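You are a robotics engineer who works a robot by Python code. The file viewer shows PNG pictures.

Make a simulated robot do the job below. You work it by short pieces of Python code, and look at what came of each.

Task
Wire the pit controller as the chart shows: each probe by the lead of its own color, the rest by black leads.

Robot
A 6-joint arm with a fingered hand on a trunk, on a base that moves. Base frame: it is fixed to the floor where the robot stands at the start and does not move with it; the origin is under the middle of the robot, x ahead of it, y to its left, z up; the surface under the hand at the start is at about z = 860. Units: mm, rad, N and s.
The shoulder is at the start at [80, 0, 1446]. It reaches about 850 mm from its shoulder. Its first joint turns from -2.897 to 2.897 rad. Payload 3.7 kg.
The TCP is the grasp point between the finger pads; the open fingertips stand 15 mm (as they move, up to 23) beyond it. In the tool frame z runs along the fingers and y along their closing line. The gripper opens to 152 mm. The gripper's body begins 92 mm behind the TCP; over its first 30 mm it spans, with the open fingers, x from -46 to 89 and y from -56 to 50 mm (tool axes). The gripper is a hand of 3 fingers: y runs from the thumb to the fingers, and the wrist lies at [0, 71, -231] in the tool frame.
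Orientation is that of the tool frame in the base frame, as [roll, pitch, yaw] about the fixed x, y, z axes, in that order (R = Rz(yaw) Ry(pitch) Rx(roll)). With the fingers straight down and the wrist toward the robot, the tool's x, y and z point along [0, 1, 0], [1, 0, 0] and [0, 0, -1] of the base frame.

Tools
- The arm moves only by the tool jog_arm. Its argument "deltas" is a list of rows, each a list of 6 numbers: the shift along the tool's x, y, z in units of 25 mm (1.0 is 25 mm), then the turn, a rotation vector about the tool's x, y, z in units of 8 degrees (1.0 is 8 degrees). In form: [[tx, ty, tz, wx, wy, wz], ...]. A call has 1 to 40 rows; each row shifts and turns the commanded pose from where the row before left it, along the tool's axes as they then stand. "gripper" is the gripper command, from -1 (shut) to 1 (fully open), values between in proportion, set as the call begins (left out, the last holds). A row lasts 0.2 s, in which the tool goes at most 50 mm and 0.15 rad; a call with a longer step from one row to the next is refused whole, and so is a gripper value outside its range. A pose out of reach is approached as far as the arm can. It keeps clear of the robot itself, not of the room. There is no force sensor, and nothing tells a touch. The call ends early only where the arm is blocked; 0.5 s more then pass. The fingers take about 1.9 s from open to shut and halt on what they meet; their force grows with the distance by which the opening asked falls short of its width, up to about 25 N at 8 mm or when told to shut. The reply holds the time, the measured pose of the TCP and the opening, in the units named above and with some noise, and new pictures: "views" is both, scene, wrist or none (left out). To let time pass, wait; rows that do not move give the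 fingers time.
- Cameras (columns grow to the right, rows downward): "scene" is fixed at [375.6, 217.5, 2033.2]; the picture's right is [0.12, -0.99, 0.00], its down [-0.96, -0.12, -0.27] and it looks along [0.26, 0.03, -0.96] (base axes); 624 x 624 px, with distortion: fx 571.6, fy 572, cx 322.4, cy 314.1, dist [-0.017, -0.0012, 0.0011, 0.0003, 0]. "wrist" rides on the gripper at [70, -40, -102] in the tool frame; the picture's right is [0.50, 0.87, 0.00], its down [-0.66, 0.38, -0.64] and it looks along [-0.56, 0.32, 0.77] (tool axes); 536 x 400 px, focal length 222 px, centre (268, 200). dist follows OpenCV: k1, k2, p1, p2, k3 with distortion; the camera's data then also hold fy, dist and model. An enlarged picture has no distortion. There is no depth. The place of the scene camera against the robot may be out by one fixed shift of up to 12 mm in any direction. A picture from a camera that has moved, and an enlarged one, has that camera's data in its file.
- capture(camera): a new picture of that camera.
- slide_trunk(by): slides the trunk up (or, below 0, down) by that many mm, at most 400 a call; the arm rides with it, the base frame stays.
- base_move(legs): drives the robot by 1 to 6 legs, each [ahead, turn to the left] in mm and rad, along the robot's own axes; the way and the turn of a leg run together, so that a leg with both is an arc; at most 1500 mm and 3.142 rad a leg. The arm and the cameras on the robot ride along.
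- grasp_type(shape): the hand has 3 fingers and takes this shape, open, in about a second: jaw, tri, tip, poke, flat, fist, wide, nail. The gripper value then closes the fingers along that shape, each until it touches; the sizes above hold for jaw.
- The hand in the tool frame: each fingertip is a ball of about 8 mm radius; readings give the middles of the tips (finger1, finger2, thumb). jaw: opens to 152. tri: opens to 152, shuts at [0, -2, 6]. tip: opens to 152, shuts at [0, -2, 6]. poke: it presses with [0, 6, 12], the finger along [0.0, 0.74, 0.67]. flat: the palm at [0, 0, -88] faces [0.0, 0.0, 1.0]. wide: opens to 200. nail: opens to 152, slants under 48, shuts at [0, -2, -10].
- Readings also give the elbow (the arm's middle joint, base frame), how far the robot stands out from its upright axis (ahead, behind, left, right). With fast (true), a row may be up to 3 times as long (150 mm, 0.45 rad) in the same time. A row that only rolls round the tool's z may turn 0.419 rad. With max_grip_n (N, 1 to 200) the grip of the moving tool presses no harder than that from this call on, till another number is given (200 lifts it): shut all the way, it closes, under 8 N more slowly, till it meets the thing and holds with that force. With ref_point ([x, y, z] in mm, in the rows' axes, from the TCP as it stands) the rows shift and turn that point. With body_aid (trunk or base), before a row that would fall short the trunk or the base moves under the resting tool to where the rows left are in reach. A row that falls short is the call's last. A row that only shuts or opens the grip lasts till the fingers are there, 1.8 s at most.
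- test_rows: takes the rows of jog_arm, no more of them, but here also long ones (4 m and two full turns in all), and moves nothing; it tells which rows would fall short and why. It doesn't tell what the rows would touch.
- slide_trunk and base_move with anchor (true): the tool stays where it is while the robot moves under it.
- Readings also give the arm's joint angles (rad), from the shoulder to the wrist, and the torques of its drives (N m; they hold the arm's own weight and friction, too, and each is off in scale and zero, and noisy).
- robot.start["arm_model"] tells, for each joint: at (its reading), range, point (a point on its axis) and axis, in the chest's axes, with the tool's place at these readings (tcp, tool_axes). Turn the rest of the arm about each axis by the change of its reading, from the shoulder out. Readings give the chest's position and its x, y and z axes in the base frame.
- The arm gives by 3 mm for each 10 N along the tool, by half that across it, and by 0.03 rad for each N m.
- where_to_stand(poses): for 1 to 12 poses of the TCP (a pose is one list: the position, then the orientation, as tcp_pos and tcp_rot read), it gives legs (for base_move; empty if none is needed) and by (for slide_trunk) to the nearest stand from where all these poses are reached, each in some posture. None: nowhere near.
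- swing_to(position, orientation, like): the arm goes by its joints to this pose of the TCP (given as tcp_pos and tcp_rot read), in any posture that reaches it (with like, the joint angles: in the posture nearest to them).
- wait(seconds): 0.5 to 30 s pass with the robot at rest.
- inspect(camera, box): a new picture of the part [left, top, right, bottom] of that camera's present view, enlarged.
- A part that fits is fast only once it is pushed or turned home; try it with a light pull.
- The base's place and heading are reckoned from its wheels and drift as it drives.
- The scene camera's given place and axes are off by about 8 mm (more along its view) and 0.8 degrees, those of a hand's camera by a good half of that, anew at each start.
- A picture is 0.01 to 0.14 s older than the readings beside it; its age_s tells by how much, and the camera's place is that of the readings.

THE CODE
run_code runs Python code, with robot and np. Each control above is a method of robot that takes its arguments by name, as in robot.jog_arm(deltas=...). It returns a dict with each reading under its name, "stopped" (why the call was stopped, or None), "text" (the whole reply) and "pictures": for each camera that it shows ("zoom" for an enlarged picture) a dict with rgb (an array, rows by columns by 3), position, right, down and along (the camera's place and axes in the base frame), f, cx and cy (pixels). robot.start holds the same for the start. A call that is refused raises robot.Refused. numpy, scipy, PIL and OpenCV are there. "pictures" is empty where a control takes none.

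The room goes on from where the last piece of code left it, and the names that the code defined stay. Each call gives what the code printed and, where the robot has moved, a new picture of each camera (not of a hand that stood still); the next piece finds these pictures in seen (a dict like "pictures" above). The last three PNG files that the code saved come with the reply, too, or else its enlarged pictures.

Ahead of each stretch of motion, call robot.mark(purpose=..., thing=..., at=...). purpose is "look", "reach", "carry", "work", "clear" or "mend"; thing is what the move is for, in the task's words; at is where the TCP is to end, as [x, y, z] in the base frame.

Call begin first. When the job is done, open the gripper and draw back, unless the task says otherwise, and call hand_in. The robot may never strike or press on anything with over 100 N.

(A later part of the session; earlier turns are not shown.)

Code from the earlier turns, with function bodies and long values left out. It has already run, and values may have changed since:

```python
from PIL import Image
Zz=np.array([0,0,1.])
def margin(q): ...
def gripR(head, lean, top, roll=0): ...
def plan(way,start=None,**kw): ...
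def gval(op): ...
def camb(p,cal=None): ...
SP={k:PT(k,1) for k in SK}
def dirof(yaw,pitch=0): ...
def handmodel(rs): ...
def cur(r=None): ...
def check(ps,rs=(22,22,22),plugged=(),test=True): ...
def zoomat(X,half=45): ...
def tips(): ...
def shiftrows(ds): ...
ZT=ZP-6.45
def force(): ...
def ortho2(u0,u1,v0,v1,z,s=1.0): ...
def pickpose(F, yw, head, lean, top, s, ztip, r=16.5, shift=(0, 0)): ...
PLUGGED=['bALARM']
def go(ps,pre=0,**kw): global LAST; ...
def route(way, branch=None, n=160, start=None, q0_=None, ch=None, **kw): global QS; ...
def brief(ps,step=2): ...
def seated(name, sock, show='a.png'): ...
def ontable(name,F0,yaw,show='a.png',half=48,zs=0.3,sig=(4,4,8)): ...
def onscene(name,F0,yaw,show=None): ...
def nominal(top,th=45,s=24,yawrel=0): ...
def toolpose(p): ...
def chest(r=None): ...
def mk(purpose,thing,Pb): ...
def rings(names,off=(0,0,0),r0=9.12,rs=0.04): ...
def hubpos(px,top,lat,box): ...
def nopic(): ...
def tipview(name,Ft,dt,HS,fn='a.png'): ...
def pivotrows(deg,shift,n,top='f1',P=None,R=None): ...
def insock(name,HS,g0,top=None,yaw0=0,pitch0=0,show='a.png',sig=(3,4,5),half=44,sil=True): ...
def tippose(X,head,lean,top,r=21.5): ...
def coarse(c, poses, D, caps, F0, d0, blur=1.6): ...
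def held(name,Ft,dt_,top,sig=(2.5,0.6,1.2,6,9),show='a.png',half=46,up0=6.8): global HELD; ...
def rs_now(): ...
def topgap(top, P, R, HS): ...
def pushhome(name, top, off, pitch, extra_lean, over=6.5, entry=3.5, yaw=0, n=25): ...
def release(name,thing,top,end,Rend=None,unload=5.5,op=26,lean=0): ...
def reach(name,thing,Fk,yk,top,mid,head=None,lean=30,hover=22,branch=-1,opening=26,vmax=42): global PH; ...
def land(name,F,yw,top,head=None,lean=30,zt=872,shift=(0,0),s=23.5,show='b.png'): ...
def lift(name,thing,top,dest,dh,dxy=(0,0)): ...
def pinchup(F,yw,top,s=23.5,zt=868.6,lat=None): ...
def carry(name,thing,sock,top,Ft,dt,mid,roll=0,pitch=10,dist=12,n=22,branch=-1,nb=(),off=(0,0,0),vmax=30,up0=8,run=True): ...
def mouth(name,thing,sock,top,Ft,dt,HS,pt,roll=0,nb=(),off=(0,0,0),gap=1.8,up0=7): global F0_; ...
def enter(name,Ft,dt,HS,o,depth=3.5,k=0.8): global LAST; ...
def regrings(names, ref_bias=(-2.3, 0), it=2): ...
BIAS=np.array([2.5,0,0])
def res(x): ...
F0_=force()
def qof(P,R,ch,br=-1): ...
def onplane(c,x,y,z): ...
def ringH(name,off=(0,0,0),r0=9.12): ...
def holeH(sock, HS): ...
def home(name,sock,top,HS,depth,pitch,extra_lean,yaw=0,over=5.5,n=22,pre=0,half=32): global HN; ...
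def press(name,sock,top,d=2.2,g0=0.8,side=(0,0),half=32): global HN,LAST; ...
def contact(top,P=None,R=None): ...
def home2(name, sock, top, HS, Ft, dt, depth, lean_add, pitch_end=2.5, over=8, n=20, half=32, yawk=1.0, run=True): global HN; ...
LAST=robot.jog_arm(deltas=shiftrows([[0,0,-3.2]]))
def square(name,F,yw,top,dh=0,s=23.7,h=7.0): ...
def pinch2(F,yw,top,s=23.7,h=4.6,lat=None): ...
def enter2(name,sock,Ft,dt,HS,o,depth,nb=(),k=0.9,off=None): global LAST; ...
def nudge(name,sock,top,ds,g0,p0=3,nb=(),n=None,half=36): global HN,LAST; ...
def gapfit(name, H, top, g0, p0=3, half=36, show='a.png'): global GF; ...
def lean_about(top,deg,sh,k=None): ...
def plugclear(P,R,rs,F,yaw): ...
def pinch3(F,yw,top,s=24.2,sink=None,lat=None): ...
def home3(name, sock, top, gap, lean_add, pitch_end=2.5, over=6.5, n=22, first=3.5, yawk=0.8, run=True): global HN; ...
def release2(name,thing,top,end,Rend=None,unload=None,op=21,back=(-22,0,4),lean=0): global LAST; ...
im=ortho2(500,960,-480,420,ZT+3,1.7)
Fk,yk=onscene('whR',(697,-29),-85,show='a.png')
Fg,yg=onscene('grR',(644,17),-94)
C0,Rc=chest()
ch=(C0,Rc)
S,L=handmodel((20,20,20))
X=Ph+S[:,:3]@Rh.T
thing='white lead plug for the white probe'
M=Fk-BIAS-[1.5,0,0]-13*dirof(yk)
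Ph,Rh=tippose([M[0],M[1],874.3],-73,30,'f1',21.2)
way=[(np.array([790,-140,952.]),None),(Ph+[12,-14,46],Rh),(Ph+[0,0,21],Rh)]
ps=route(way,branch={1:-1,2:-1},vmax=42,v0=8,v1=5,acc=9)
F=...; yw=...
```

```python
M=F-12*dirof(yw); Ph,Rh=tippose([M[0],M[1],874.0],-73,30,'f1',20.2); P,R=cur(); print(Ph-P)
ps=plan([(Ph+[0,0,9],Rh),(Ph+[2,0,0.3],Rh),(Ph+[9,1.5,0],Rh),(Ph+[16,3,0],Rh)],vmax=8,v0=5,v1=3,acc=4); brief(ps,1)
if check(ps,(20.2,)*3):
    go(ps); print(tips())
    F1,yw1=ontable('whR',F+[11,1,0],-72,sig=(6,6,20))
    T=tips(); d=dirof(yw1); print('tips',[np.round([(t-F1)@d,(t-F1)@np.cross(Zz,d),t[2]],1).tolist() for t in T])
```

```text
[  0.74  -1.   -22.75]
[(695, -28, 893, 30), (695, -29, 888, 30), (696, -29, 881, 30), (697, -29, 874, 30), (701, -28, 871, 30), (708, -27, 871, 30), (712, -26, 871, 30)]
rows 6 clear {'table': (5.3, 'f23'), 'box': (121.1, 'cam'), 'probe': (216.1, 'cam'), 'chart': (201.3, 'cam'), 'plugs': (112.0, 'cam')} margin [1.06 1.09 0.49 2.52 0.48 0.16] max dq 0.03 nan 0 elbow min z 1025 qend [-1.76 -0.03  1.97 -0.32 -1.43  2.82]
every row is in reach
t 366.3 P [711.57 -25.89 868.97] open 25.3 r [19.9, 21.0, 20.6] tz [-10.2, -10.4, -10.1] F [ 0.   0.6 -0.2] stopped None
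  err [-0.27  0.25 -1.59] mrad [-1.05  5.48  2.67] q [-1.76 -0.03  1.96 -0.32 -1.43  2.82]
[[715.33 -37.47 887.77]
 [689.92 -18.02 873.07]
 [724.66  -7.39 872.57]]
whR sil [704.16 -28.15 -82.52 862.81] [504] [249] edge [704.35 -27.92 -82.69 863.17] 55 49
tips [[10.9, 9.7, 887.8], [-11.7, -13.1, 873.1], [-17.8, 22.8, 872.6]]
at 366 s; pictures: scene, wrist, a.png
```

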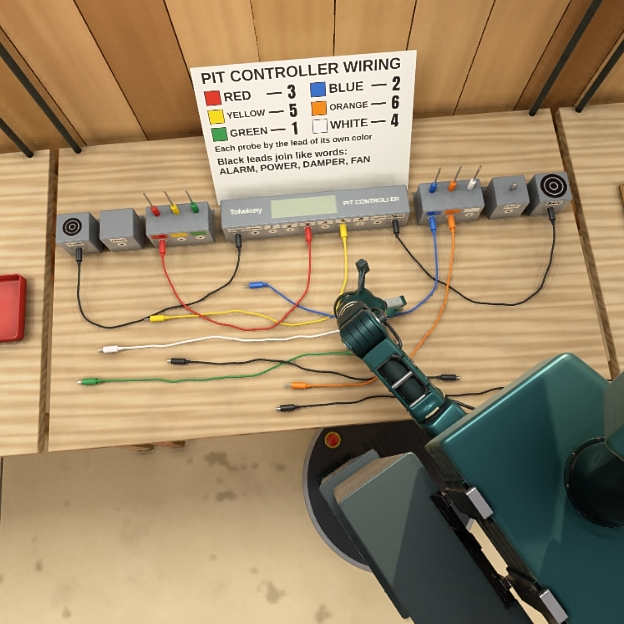

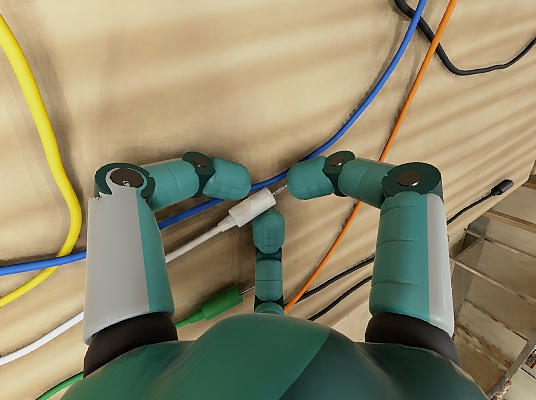

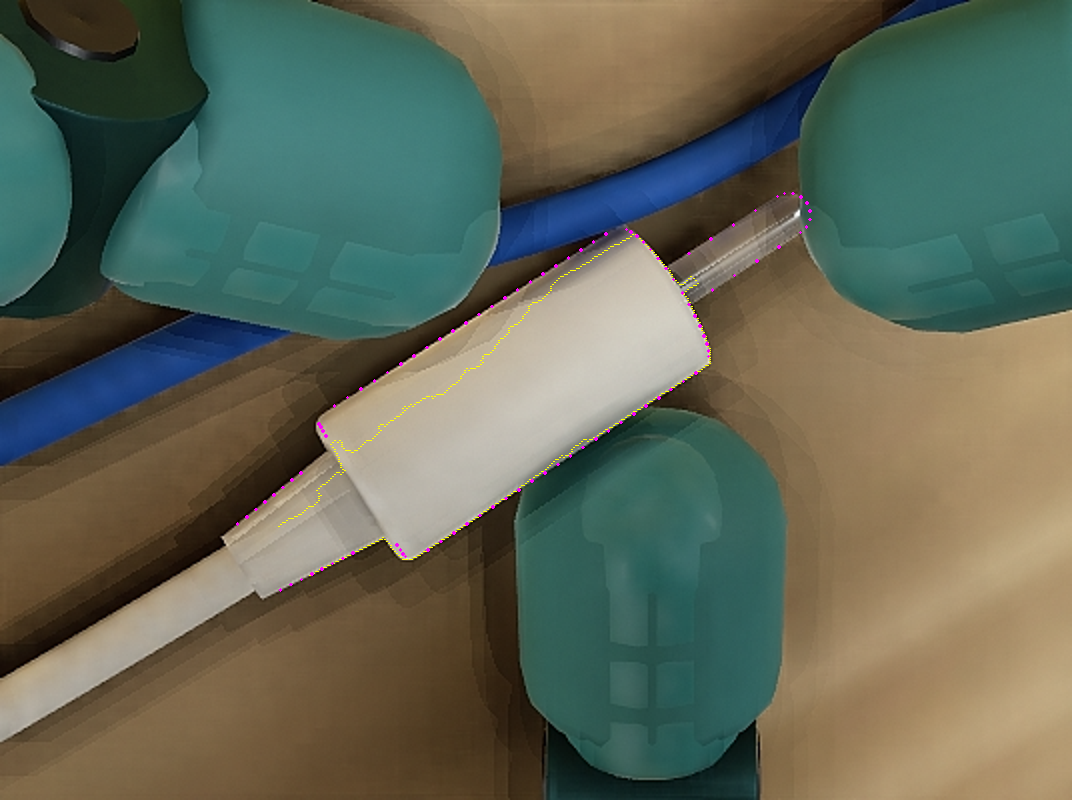

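```python
Ph,Rh=pickpose(F1,yw1,-79.5,30,'f1',24.3,869.8); P,R=cur()
ps=plan([(Ph+[0,0,3.5],Rh),(Ph,Rh)],vmax=6,wmax=0.08,v0=4,v1=3,acc=4); brief(ps,1)
if check(ps,(20.2,)*3):
    go(ps); F1,yw1=ontable('whR',F1,yw1,sig=(2,2,4))
    T=tips(); d=dirof(yw1); print('tips',[np.round([(t-F1)@d,(t-F1)@np.cross(Zz,d),t[2]],1).tolist() for t in T])
```

```text
[(712, -26, 869, 30), (709, -23, 870, 30), (706, -19, 870, 30), (703, -16, 870, 30), (703, -16, 867, 30)]
rows 4 clear {'table': (1.6, 'f23'), 'box': (120.1, 'cam'), 'probe': (216.3, 'cam'), 'chart': (201.0, 'cam'), 'plugs': (110.3, 'cam')} margin [1.05 1.13 0.61 2.46 0.53 0.03] max dq 0.05 nan 0 elbow min z 1026 qend [-1.81  0.01  1.91 -0.4  -1.47  2.97]
every row is in reach
t 367.6 P [703.65 -16.81 867.33] open 25.3 r [19.9, 20.6, 20.6] tz [-10.2, -10.4, -10.1] F [-0.8  0.5  1.4] stopped None
  err [ 0.2  -1.15  0.51] mrad [-1.9  -1.88  1.47] q [-1.81  0.    1.92 -0.4  -1.46  2.97]
whR sil [698.3  -27.11 -85.83 862.22] [467] [188] edge [698.67 -27.67 -85.02 862.22] 44 39
tips [[1.7, 7.1, 886.2], [-23.1, -13.0, 870.9], [-25.9, 22.4, 871.0]]
at 368 s; pictures: scene, wrist, a.png
```

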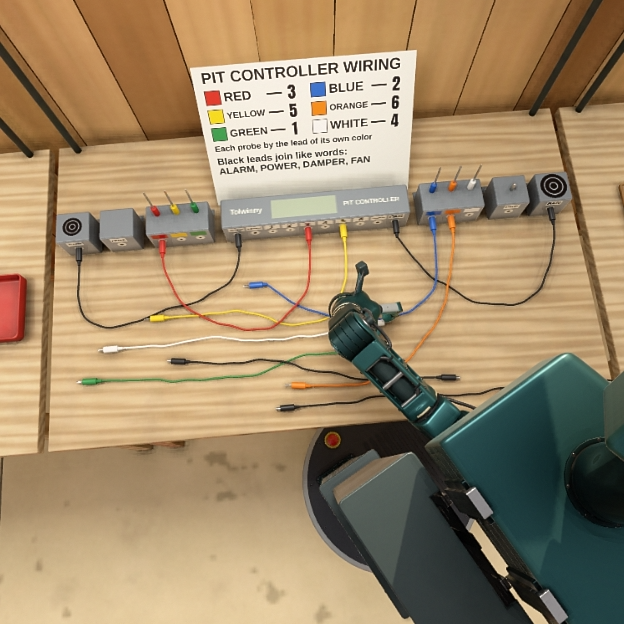

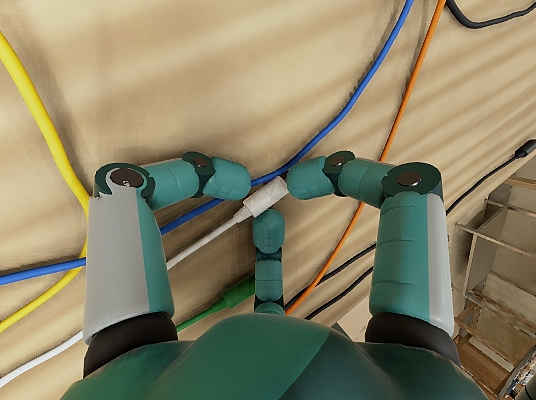

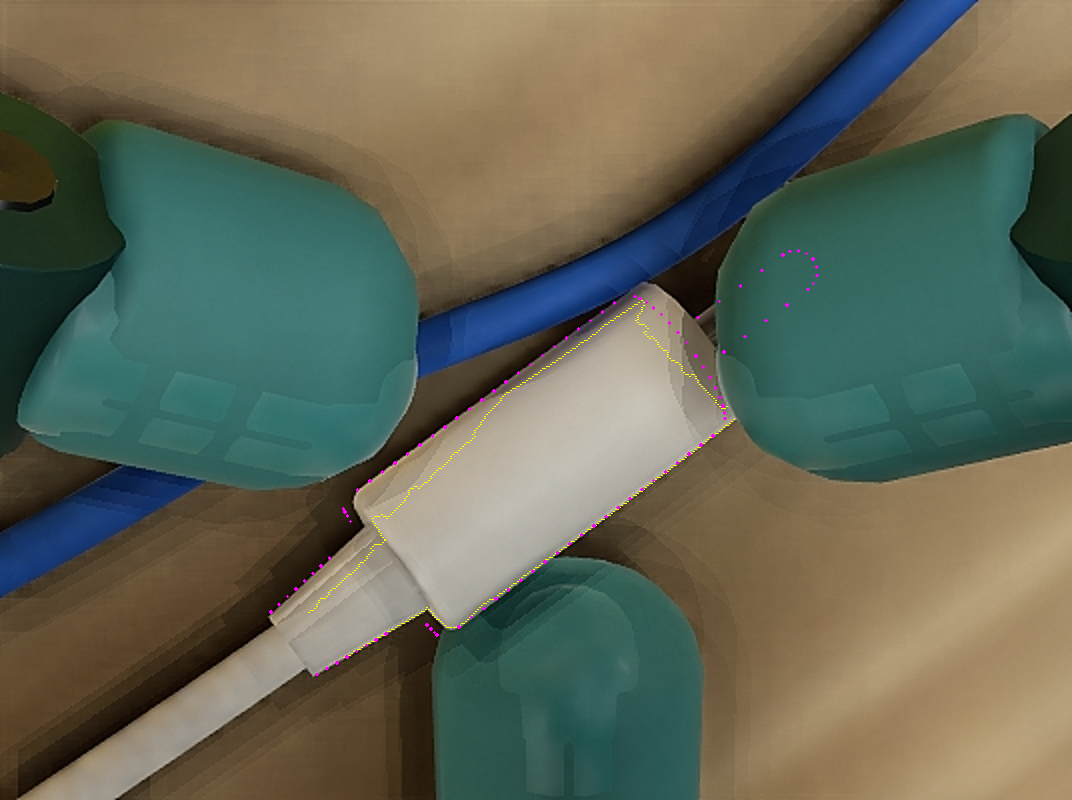

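```python
rt=pinch3(F1+1.3*dirof(yw1),yw1,'f1',sink=4.0,lat=-2.4)
P,R=cur(); c=camb(zoomat(F1-12*dirof(yw1),48)); Image.fromarray(c['rgb']).resize((1072,800),Image.BICUBIC).save('b.png')
```

```text
shift [-2.48  0.77  0.  ] sink 4.0
t 368.8 P [701.2  -15.04 864.42] open 11.3 r [11.4, 17.1, 13.9] tz [-11.9, -8.5, -9.2] F [-1.3  0.   6. ] stopped None
tip z [880.43 867.41 869.07] top r 11.4
at 369 s; pictures: scene, wrist, b.png
```

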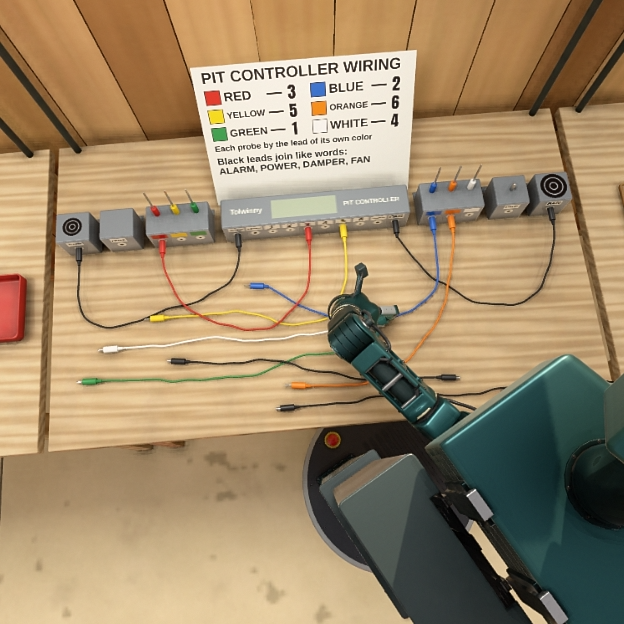

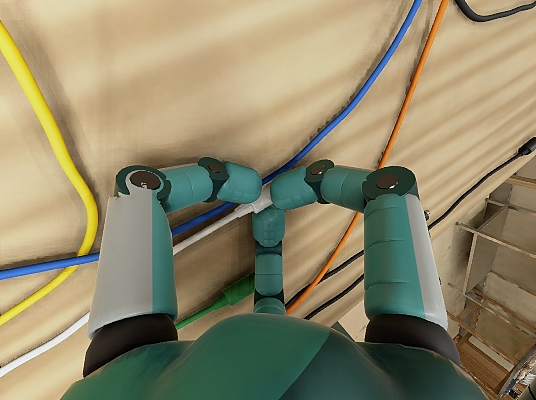

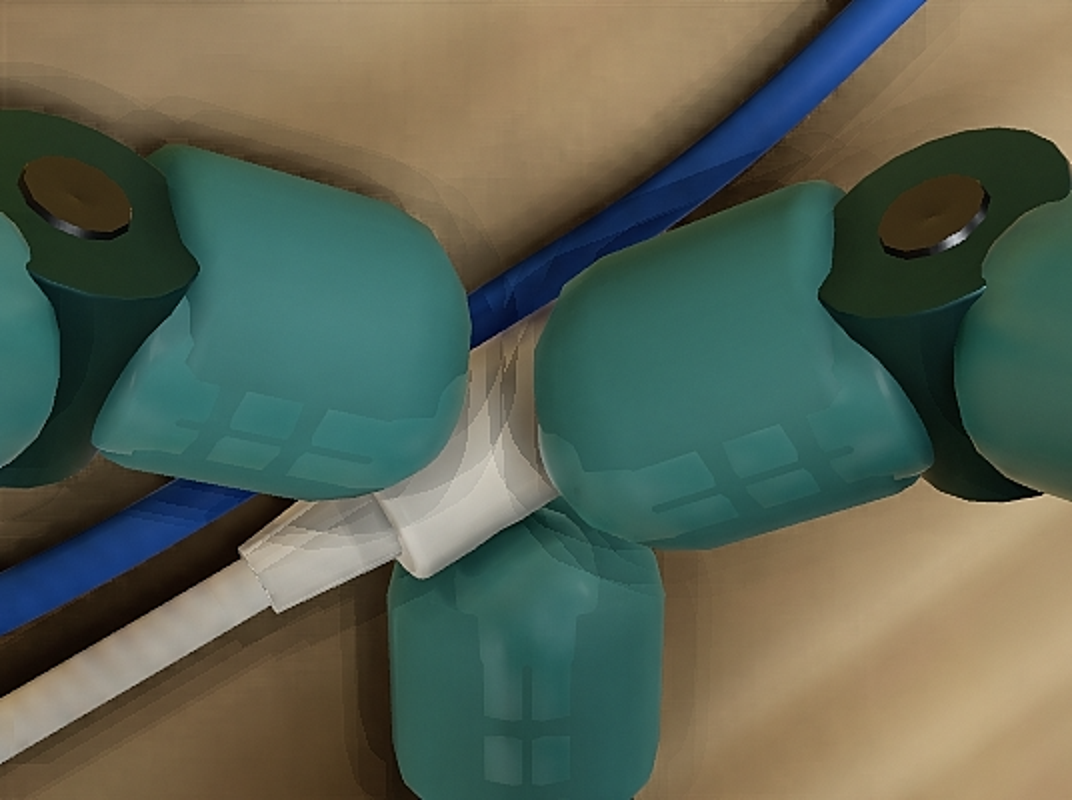

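```python
r=lift('whR',thing,'f1',SP['bwh']-[30,0,0],6,(0,-12))
if r: Ft,dt=r
```

```text
rows 4 clear {'table': (-0.1, 'f23'), 'box': (125.5, 'cam'), 'probe': (222.0, 'cam'), 'chart': (208.3, 'cam'), 'plugs': (112.5, 'cam')} margin [1.04 1.13 0.51 2.46 0.47 0.02] max dq 0.07 nan 0 elbow min z 1027 qend [-1.8  -0.02  2.05 -0.37 -1.54  2.82]
every row is in reach
t 370.2 P [701.14 -27.01 896.06] open 10.0 r [9.8, 15.1, 13.5] tz [-11.6, -9.3, -9.4] F [ 0.7  0.8 -1.2] stopped None
  err [ 0.09 -0.03 -1.28] mrad [ 0.2  -1.67  0.66] q [-1.81 -0.02  2.05 -0.37 -1.53  2.82]
whR coarse [ 2.7  -0.3   0.86 -5.87  3.59] 52 edge [ 2.3  -0.03  1.73 -6.12  2.5 ] inl 46 [48] | s 24.9 yaw -79.5 pitch -1.8 th_rel 33.5 yaw_rel -6.1
at 370 s; pictures: scene, wrist, a.png
```

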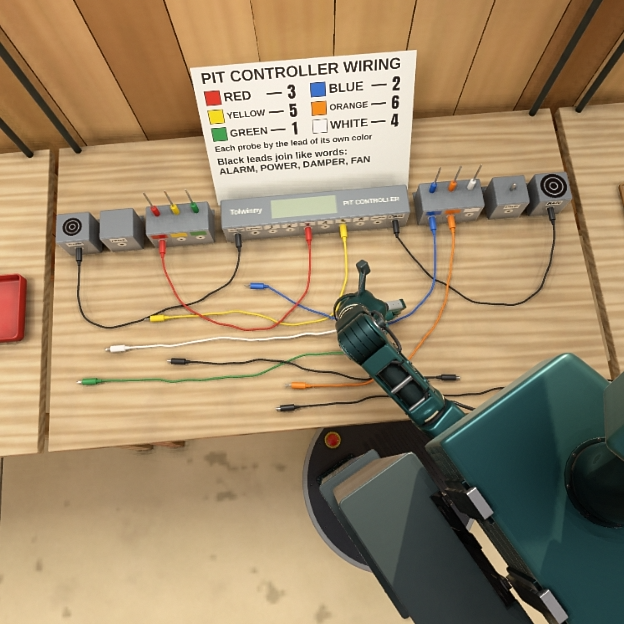

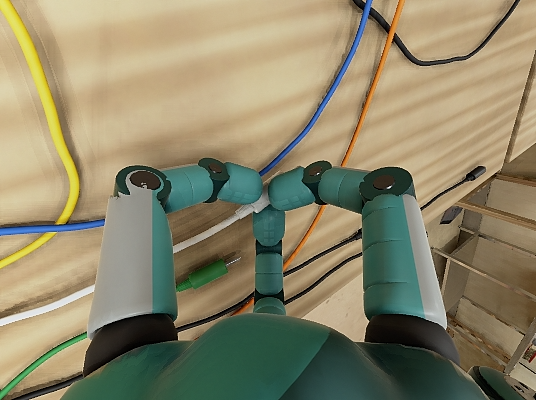

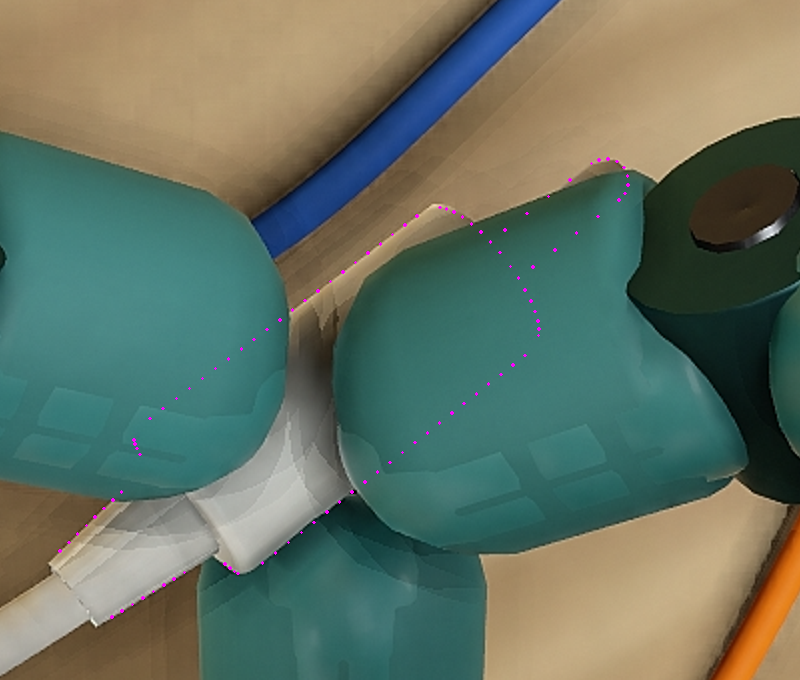

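```python
r=carry('whR',thing,'bwh','f1',Ft,dt,[([703,-80,920],None),([728,-175,930],None),([785,-232,922],None)],roll=25,pitch=8,n=18,nb=(),up0=5.7,dist=14)
if r: Ft,dt,HS=r
```

```text
pre [ 869.13 -231.38  894.35] 49.6
[(701, -27, 896, 32), (701, -43, 905, 30), (703, -77, 919, 26), (713, -134, 928, 25), (747, -205, 928, 36), (811, -229, 911, 48), (863, -229, 895, 50)]
rows 19 clear {'table': (11.9, 'f23'), 'box': (15.7, 'f15'), 'probe': (57.6, 'f15'), 'chart': (156.5, 'f13'), 'plugs': (22.4, 'thumb1')} margin [1.06 1.01 0.22 1.8  0.01 0.18] max dq 0.22 nan 0 elbow min z 1025 qend [-0.45  0.37  1.25  1.05 -1.96  0.36]
every row is in reach
t 374.4 P [ 870.65 -229.8   896.37] open 7.2 r [4.8, 13.9, 12.6] tz [-14.1, -9.4, -9.7] F [ 1.  -0.3 -0.6] stopped None
  err [1.53 1.58 2.02] mrad [ 0.82  2.12 -3.46] q [-0.46  0.37  1.25  1.05 -1.96  0.36]
whR coarse [ 1.05 -0.01 -1.06  2.5  -1.09] 55 edge [ 0.76  0.29 -0.46  2.21 -1.66] inl 49 [49] | s 25.5 yaw 2.5 pitch 7.3 th_rel 35.1 yaw_rel -3.9
r [ 4.7 13.9 12.6]
rings [('bwh', 119)] off [-0.68  3.19  0.55  0.  ] sd [0.44 0.21 0.56 8.  ] radii [9.12]
tip-hole [-13.46   0.03  -0.28]
top gap at flush by pitch [(0, 43.6, -10.6), (6, 48.7, -6.6), (12, 53.9, -2.9), (18, 59.2, 0.1)]
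at 374 s; pictures: scene, wrist, a.png
```

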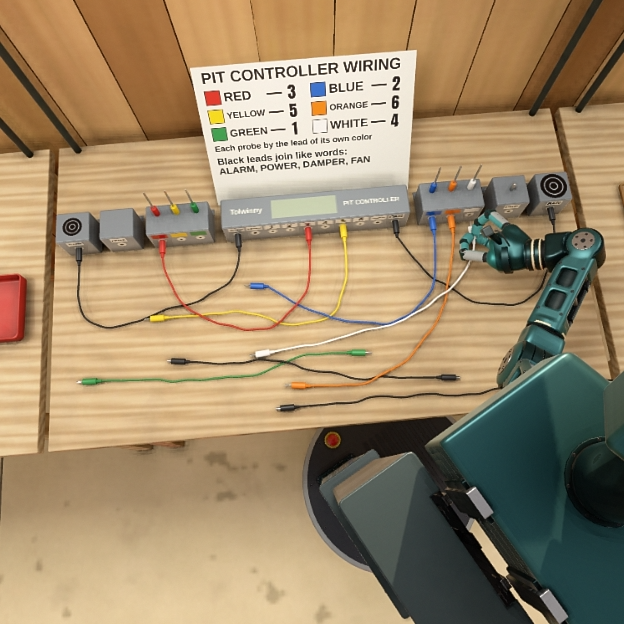

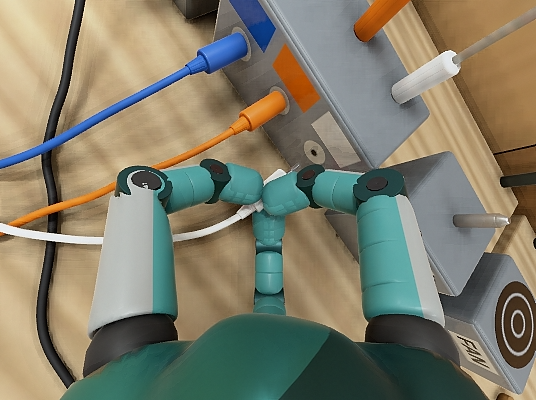

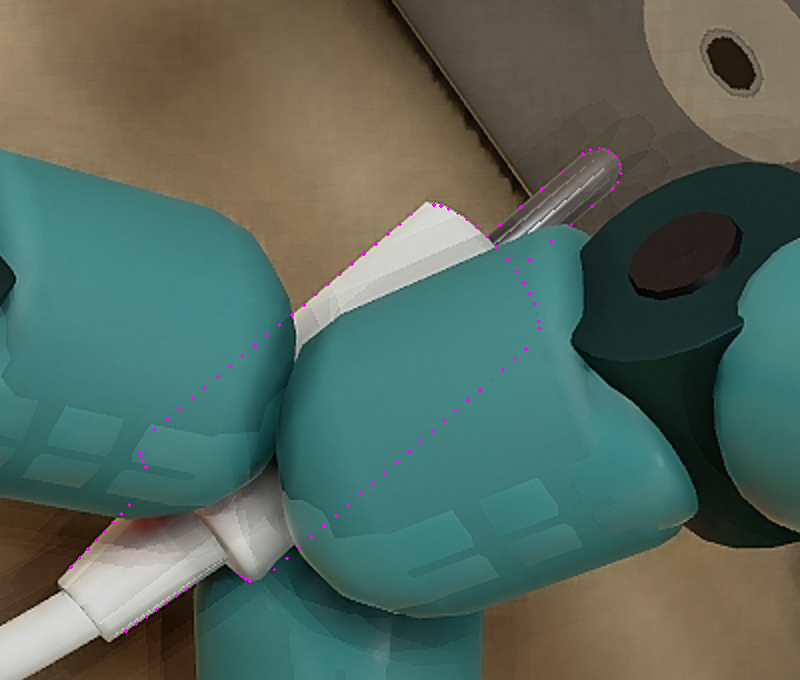

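```python
r=mouth('whR',thing,'bwh','f1',Ft,dt,HS,6,roll=23,off=(0,3,0.5),up0=6.1,gap=2.2)
if r: Ft,dt,HS,o=r
```

```text
rows 4 clear {'table': (14.7, 'f23'), 'box': (5.2, 'f15'), 'probe': (44.8, 'f17'), 'chart': (147.3, 'f13'), 'plugs': (10.6, 'thumb2')} margin [2.37 1.51 1.23 1.81 0.04 2.56] max dq 0.04 nan 0 elbow min z 1060 qend [-0.49  0.37  1.29  1.04 -1.91  0.44]
every row is in reach
t 375.7 P [ 881.37 -231.81  894.46] open 7.2 r [4.8, 13.9, 12.7] tz [-14.1, -9.4, -9.7] F [ 1.2  0.4 -1.1] stopped None
  err [-0.54 -3.3  -2.6 ] mrad [ 3.96 -4.05  8.78] q [-0.48  0.38  1.27  1.03 -1.92  0.41]
whR coarse [-0.27  0.27  0.06  3.73  5.27] 53 edge [-0.1  -0.08 -0.42  2.07  3.04] inl 45 [48] | s 24.8 yaw 1.2 pitch 9.8 th_rel 32.1 yaw_rel -1.8
rings [('bwh', 78)] off [ 0.29  0.39 -1.78  0.  ] sd [0.56 0.24 0.84 8.  ] radii [9.12]
tip-hole [-4.11  0.14  1.75] across the view -0.18 top gap now 10.6
at 376 s; pictures: scene, wrist, a.png
```

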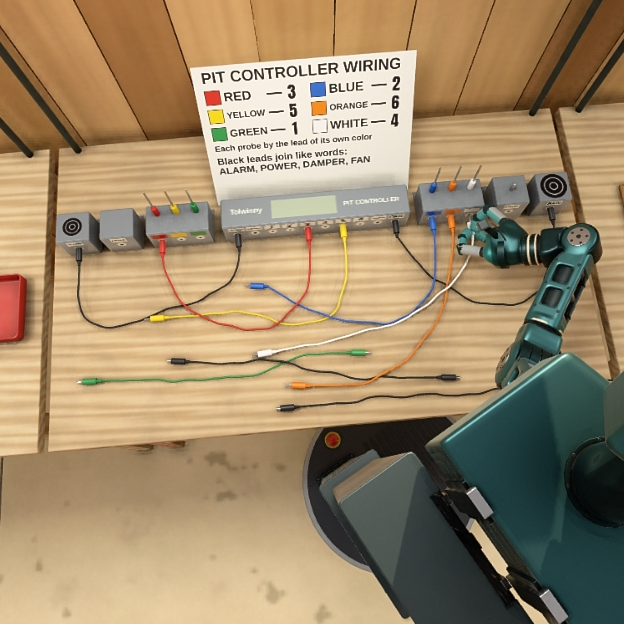

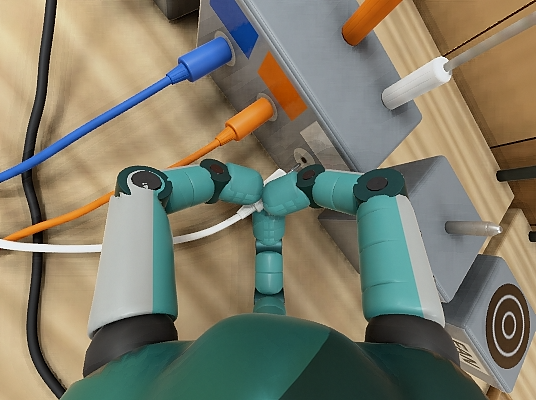

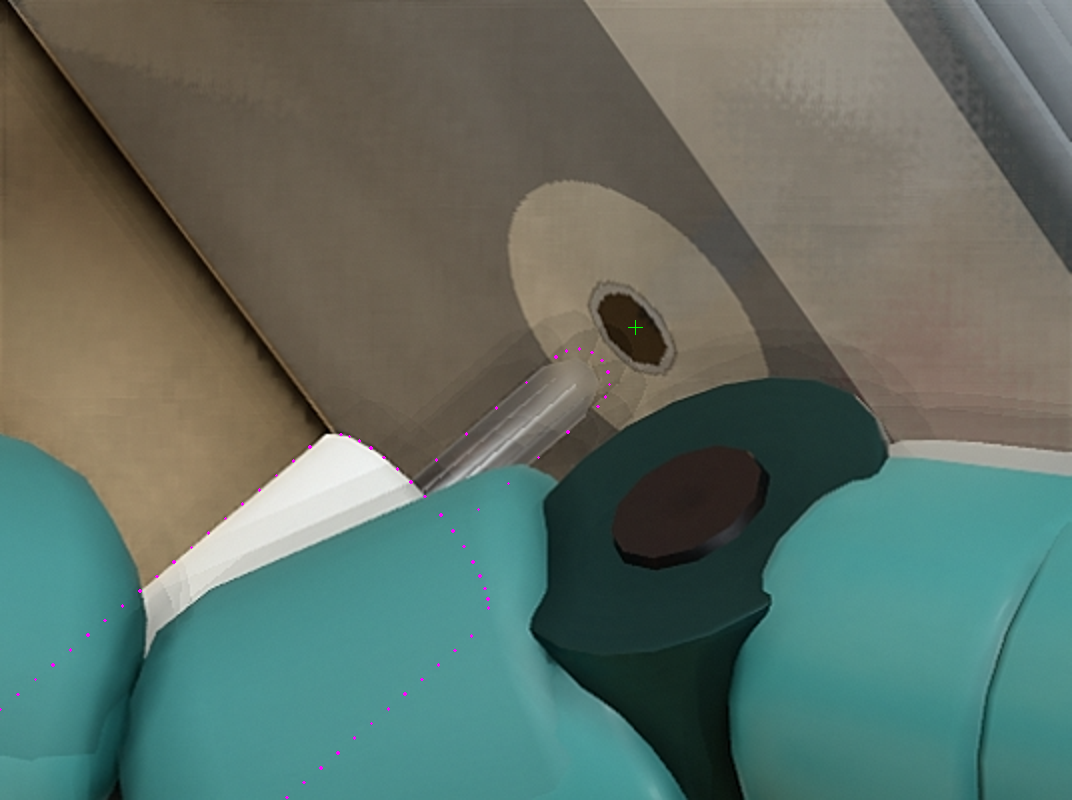

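```python
for k in range(2):
    Ft2,dt2=held('whR',*nominal('f1',35.1,25.3,-3.9),'f1',up0=6.1,show=None,sig=(1.2,0.6,1.0,1.5,1.5))
    H=rings(['bwh'],(0,1,0)); o2=HELD['F']+13.8*HELD['d']-H; print(o2)
tipview('whR',Ft2,dt2,H)
```

```text
whR coarse [ 1.12  0.29 -0.02 -0.36 -1.34] 51 edge [ 1.18  0.16 -0.07  0.11 -0.02] inl 46 [49] | s 25.3 yaw 0.6 pitch 6.3 th_rel 35.1 yaw_rel -3.8
rings [('bwh', 78)] off [ 0.3   0.38 -1.8   0.  ] sd [0.56 0.24 0.84 8.  ] radii [9.12]
[-3.75 -0.17 -0.19]
whR coarse [ 1.08  0.12 -0.22  0.93  0.54] 51 edge [ 1.16  0.2  -0.01  0.1  -0.02] inl 48 [48] | s 25.3 yaw 0.6 pitch 6.3 th_rel 35.1 yaw_rel -3.8
rings [('bwh', 78)] off [ 0.25  0.38 -1.72  0.  ] sd [0.56 0.24 0.84 8.  ] radii [9.12]
[-3.73 -0.17 -0.21]
at 376 s; pictures: a.png
```

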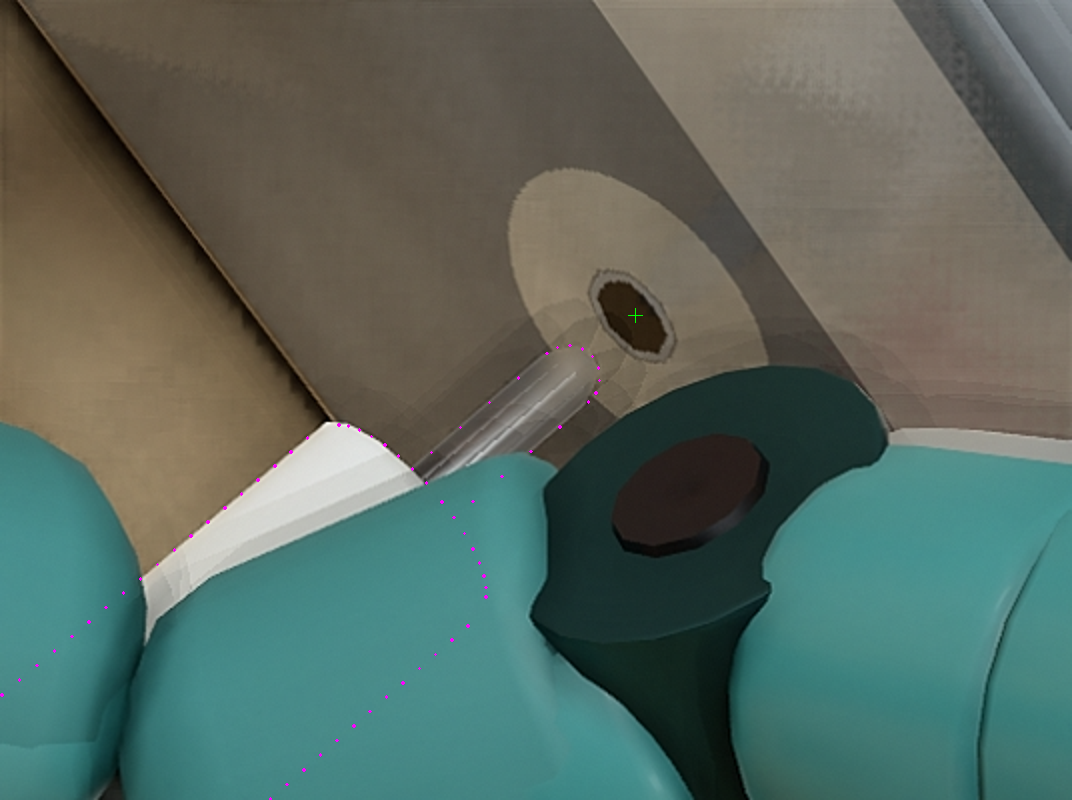

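```python
Ft,dt,HS,o=Ft2,dt2,H,o2
HS,o=enter2('whR','bwh',Ft,dt,HS,o,4.8,k=1.0); HN=HS
x=gapfit('whR',HN,'f1',13.8-o[0],6,show='b.png')
```

```text
rings [('bwh', 67)] off [-0.74  0.9   0.3   0.  ] sd [0.59 0.25 0.97 8.  ] radii [9.12]
dF [-6.06 -0.52  0.5 ] tip-hole [ 3.22 -0.48 -0.44] r [ 5.8 13.9 12.7]
whR gap 11.0 yaw 1.8 pitch 6.7 43 [44] tips [[-17.5, -5.2, 15.7], [-24.6, -12.3, 0.2], [-24.8, 8.6, 10.2]] top gap 3.0 lean 47.9
at 377 s; pictures: scene, wrist, a.png, b.png
```

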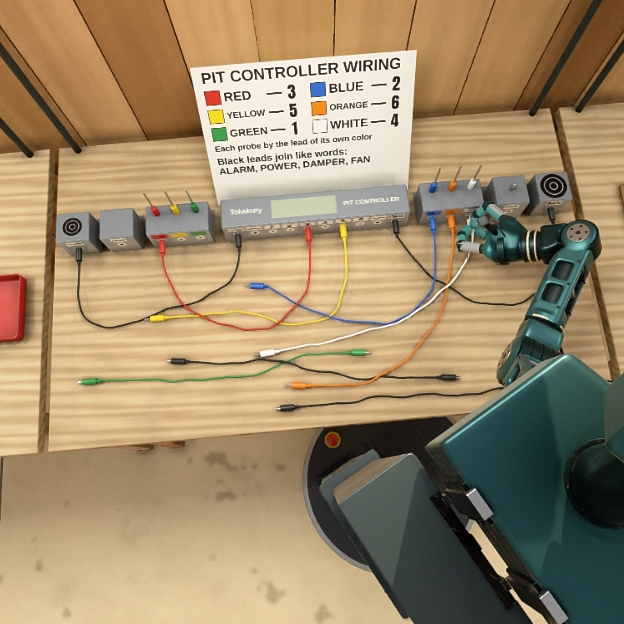

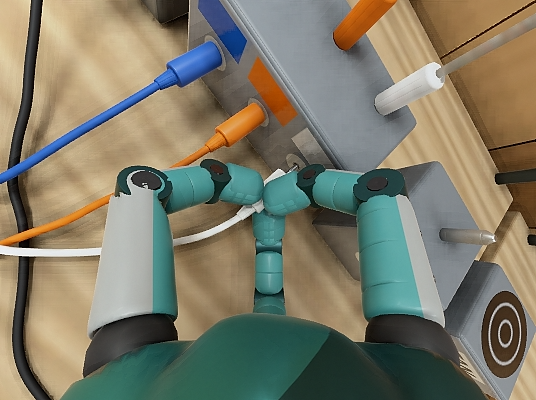

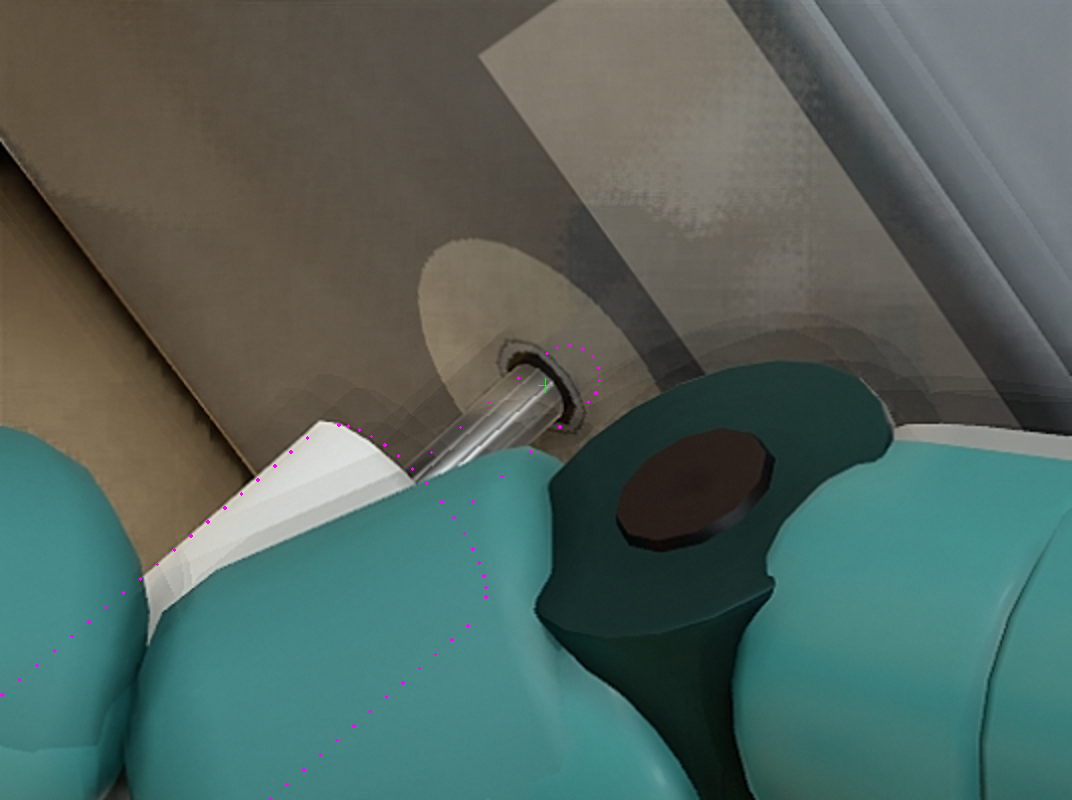

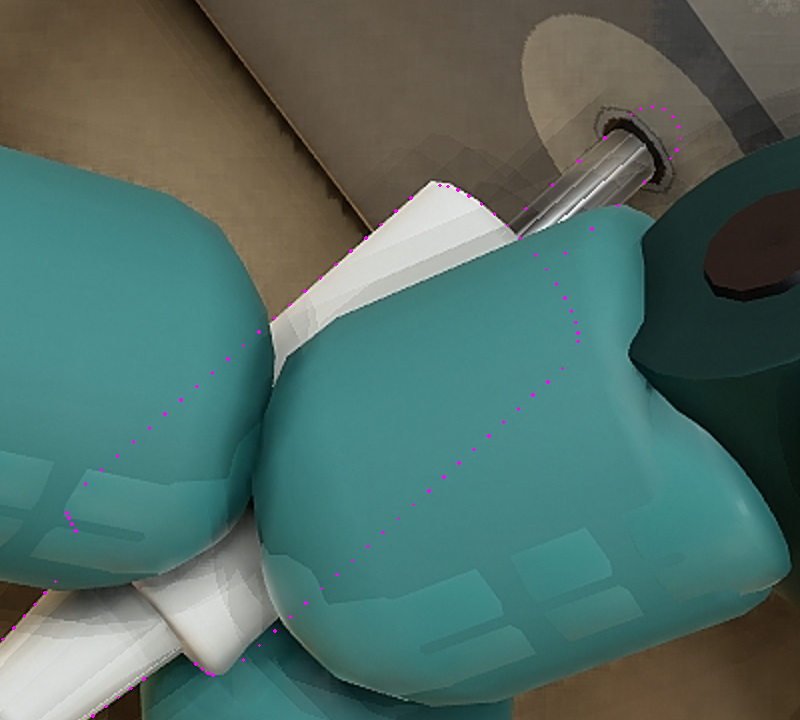

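```python
ps=lean_about('f1',10,[2.6,0.8,2.6],3)
if check(ps,rs_now()):
    go(ps); print('dF',force()-F0_); HN=holeH('bwh',HN-[1,0,0]); x=gapfit('whR',HN,'f1',8,3)
```

```text
rows 3 clear {'table': (11.9, 'f27'), 'box': (-0.8, 'f15'), 'probe': (40.5, 'f17'), 'chart': (145.4, 'f13'), 'plugs': (5.3, 'thumb3')} margin [2.37 1.46 1.2  1.76 0.1  2.59] max dq 0.04 nan 0 elbow min z 1055 qend [-0.46  0.31  1.29  1.1  -1.8   0.3 ]
every row is in reach
t 378.3 P [ 888.04 -230.31  897.47] open 7.8 r [6.0, 13.4, 12.7] tz [-13.7, -10.4, -9.7] F [-6.9 -1.9 -3.5] stopped None
  err [-1.56  0.67 -1.59] mrad [-3.28  8.31 -7.32] q [-0.47  0.3   1.31  1.1  -1.79  0.31]
dF [-8.1  -2.28 -2.32]
ring inl 70 r 9.18 moved [ 1.21  0.15 -0.25]
whR gap 10.3 yaw -0.5 pitch 6.2 44 [44] tips [[-19.6, -4.8, 15.6], [-25.7, -11.6, 0.3], [-26.0, 9.1, 9.5]] top gap 8.5 lean 56.1
at 378 s; pictures: scene, wrist, a.png
```

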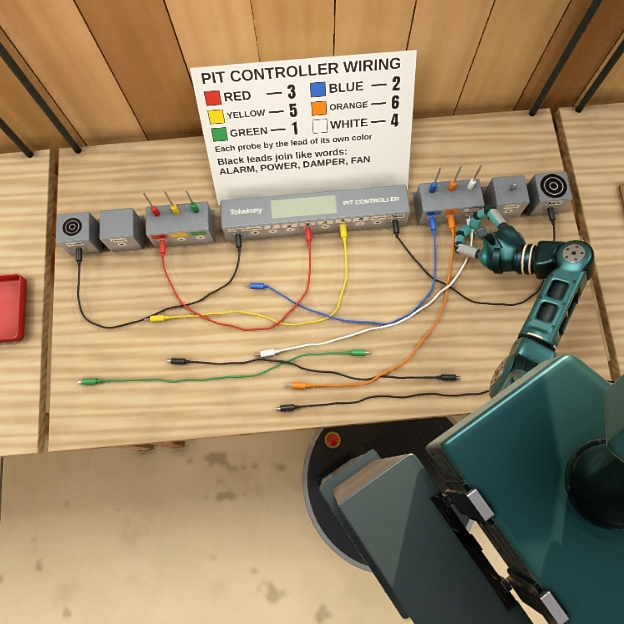

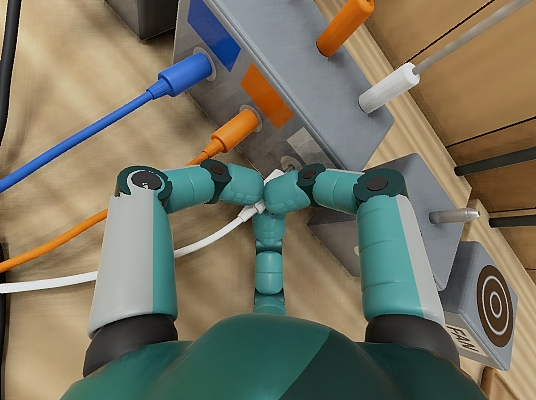

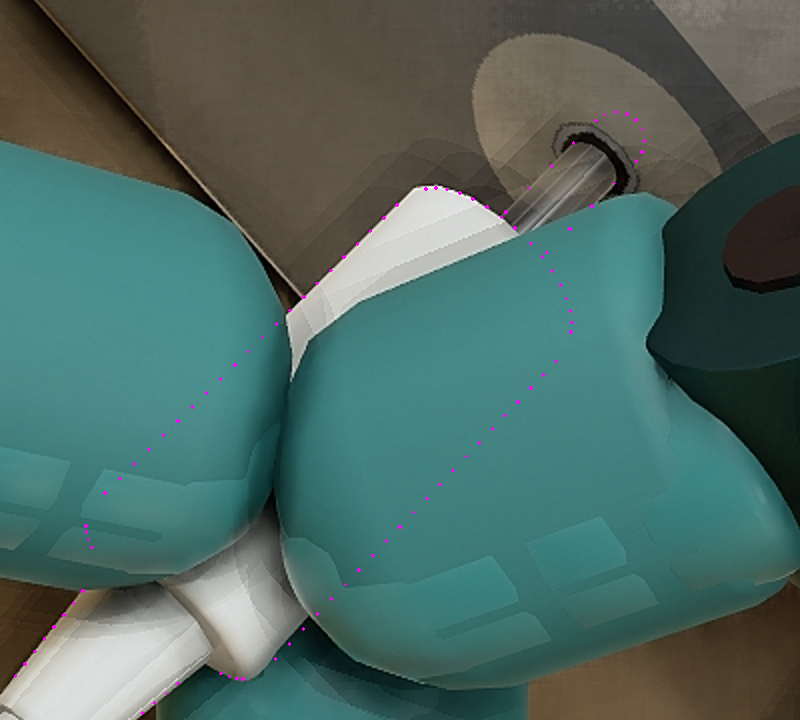

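```python
x=nudge('whR','bwh','f1',[[0.3,0,2.2],[2.4,0,0.2]],8,3)
```

```text
t 379.2 P [ 891.31 -231.63  899.47] open 7.7 r [6.2, 13.8, 12.7] tz [-12.8, -8.7, -9.7] F [-4.8 -0.4 -2.6] stopped None
dF [-6.07 -0.87 -1.48]
ring inl 68 r 9.27 moved [ 1.4  -0.52  0.03]
whR gap 6.6 yaw 2.0 pitch 4.4 43 [44] tips [[-19.7, -4.5, 16.0], [-24.9, -11.2, 0.1], [-26.1, 9.7, 10.2]] top gap 4.3 lean 56.0
at 379 s; pictures: scene, wrist, a.png
```

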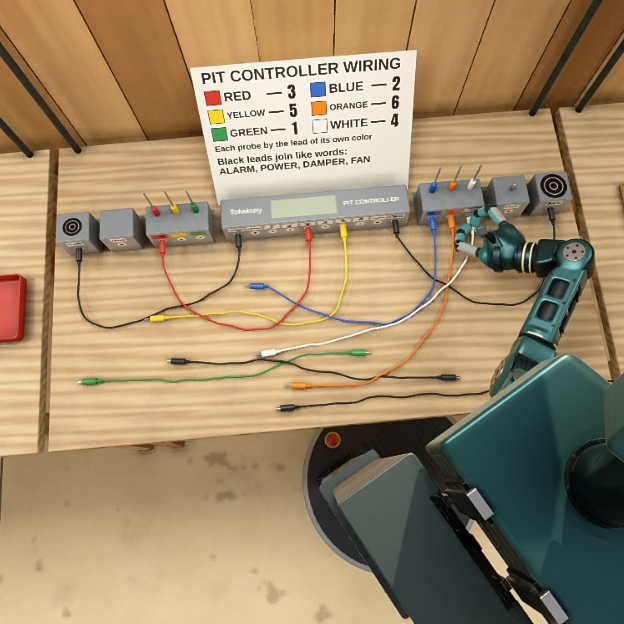

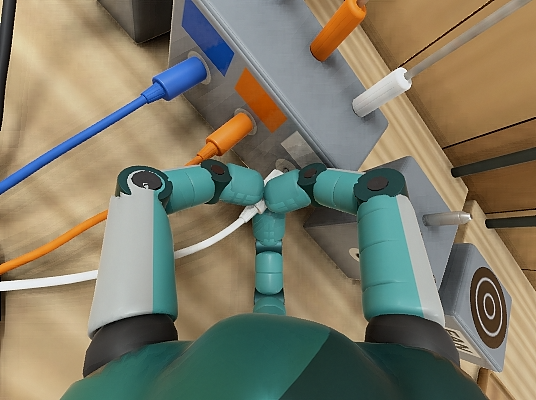

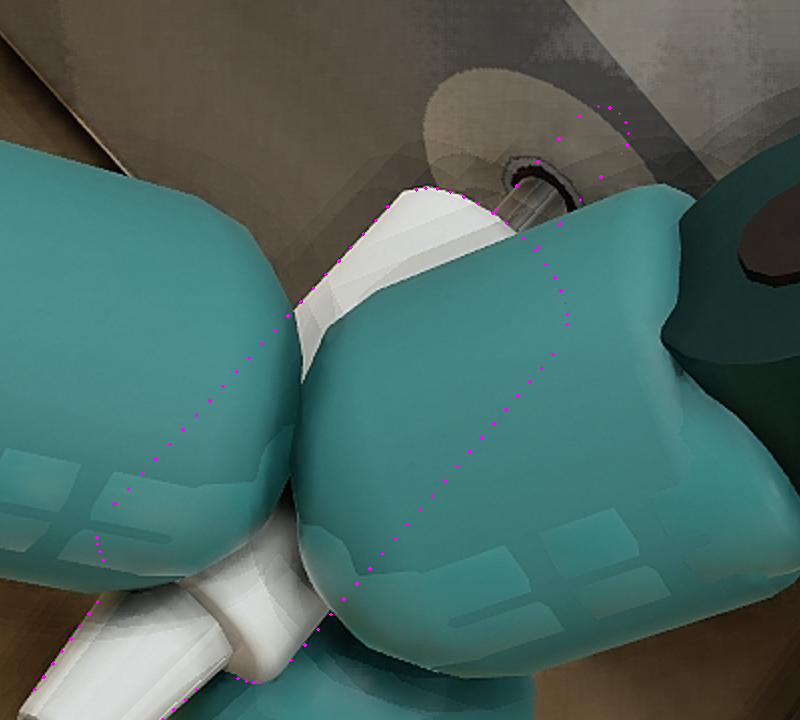

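```python
x=home3('whR','bwh','f1',x[0],8,pitch_end=2.0,over=5.5,first=2.5,yawk=0.4)
```

```text
lean 63.2 top gap at flush 2.8 clear at flush {'table': (7.3, 'f27'), 'box': (2.7, 'f13'), 'probe': (43.9, 'f13'), 'chart': (142.1, 'thumb3'), 'plugs': (1.5, 'thumb3')}
rows 6 clear {'table': (7.3, 'f27'), 'box': (-4.7, 'f13'), 'probe': (36.6, 'f13'), 'chart': (135.6, 'thumb3'), 'plugs': (-1.3, 'thumb3')} margin [2.4  1.4  1.23 1.7  0.21 2.69] max dq 0.04 nan 0 elbow min z 1047 qend [-0.46  0.28  1.27  1.16 -1.68  0.19]
every row is in reach
t 380.9 P [ 899.01 -229.98  900.66] open 7.7 r [6.3, 15.4, 12.4] tz [-12.5, -9.5, -10.1] F [-14.2  -2.3  -0.2] stopped None
  err [-3.92  1.41  0.24] mrad [ 3.34 -2.29  0.27] q [-0.47  0.27  1.28  1.16 -1.68  0.19]
dF [-15.43  -2.74   0.97]
ring inl 48 r 9.03 moved [ 0.71  0.85 -0.84]
whR gap -0.1 yaw 2.5 pitch 6.8 39 [41] tips [[-20.1, -3.0, 17.1], [-26.0, -10.5, -0.2], [-25.9, 10.7, 10.6]] top gap 1.7 lean 63.4
at 381 s; pictures: scene, wrist, a.png
```

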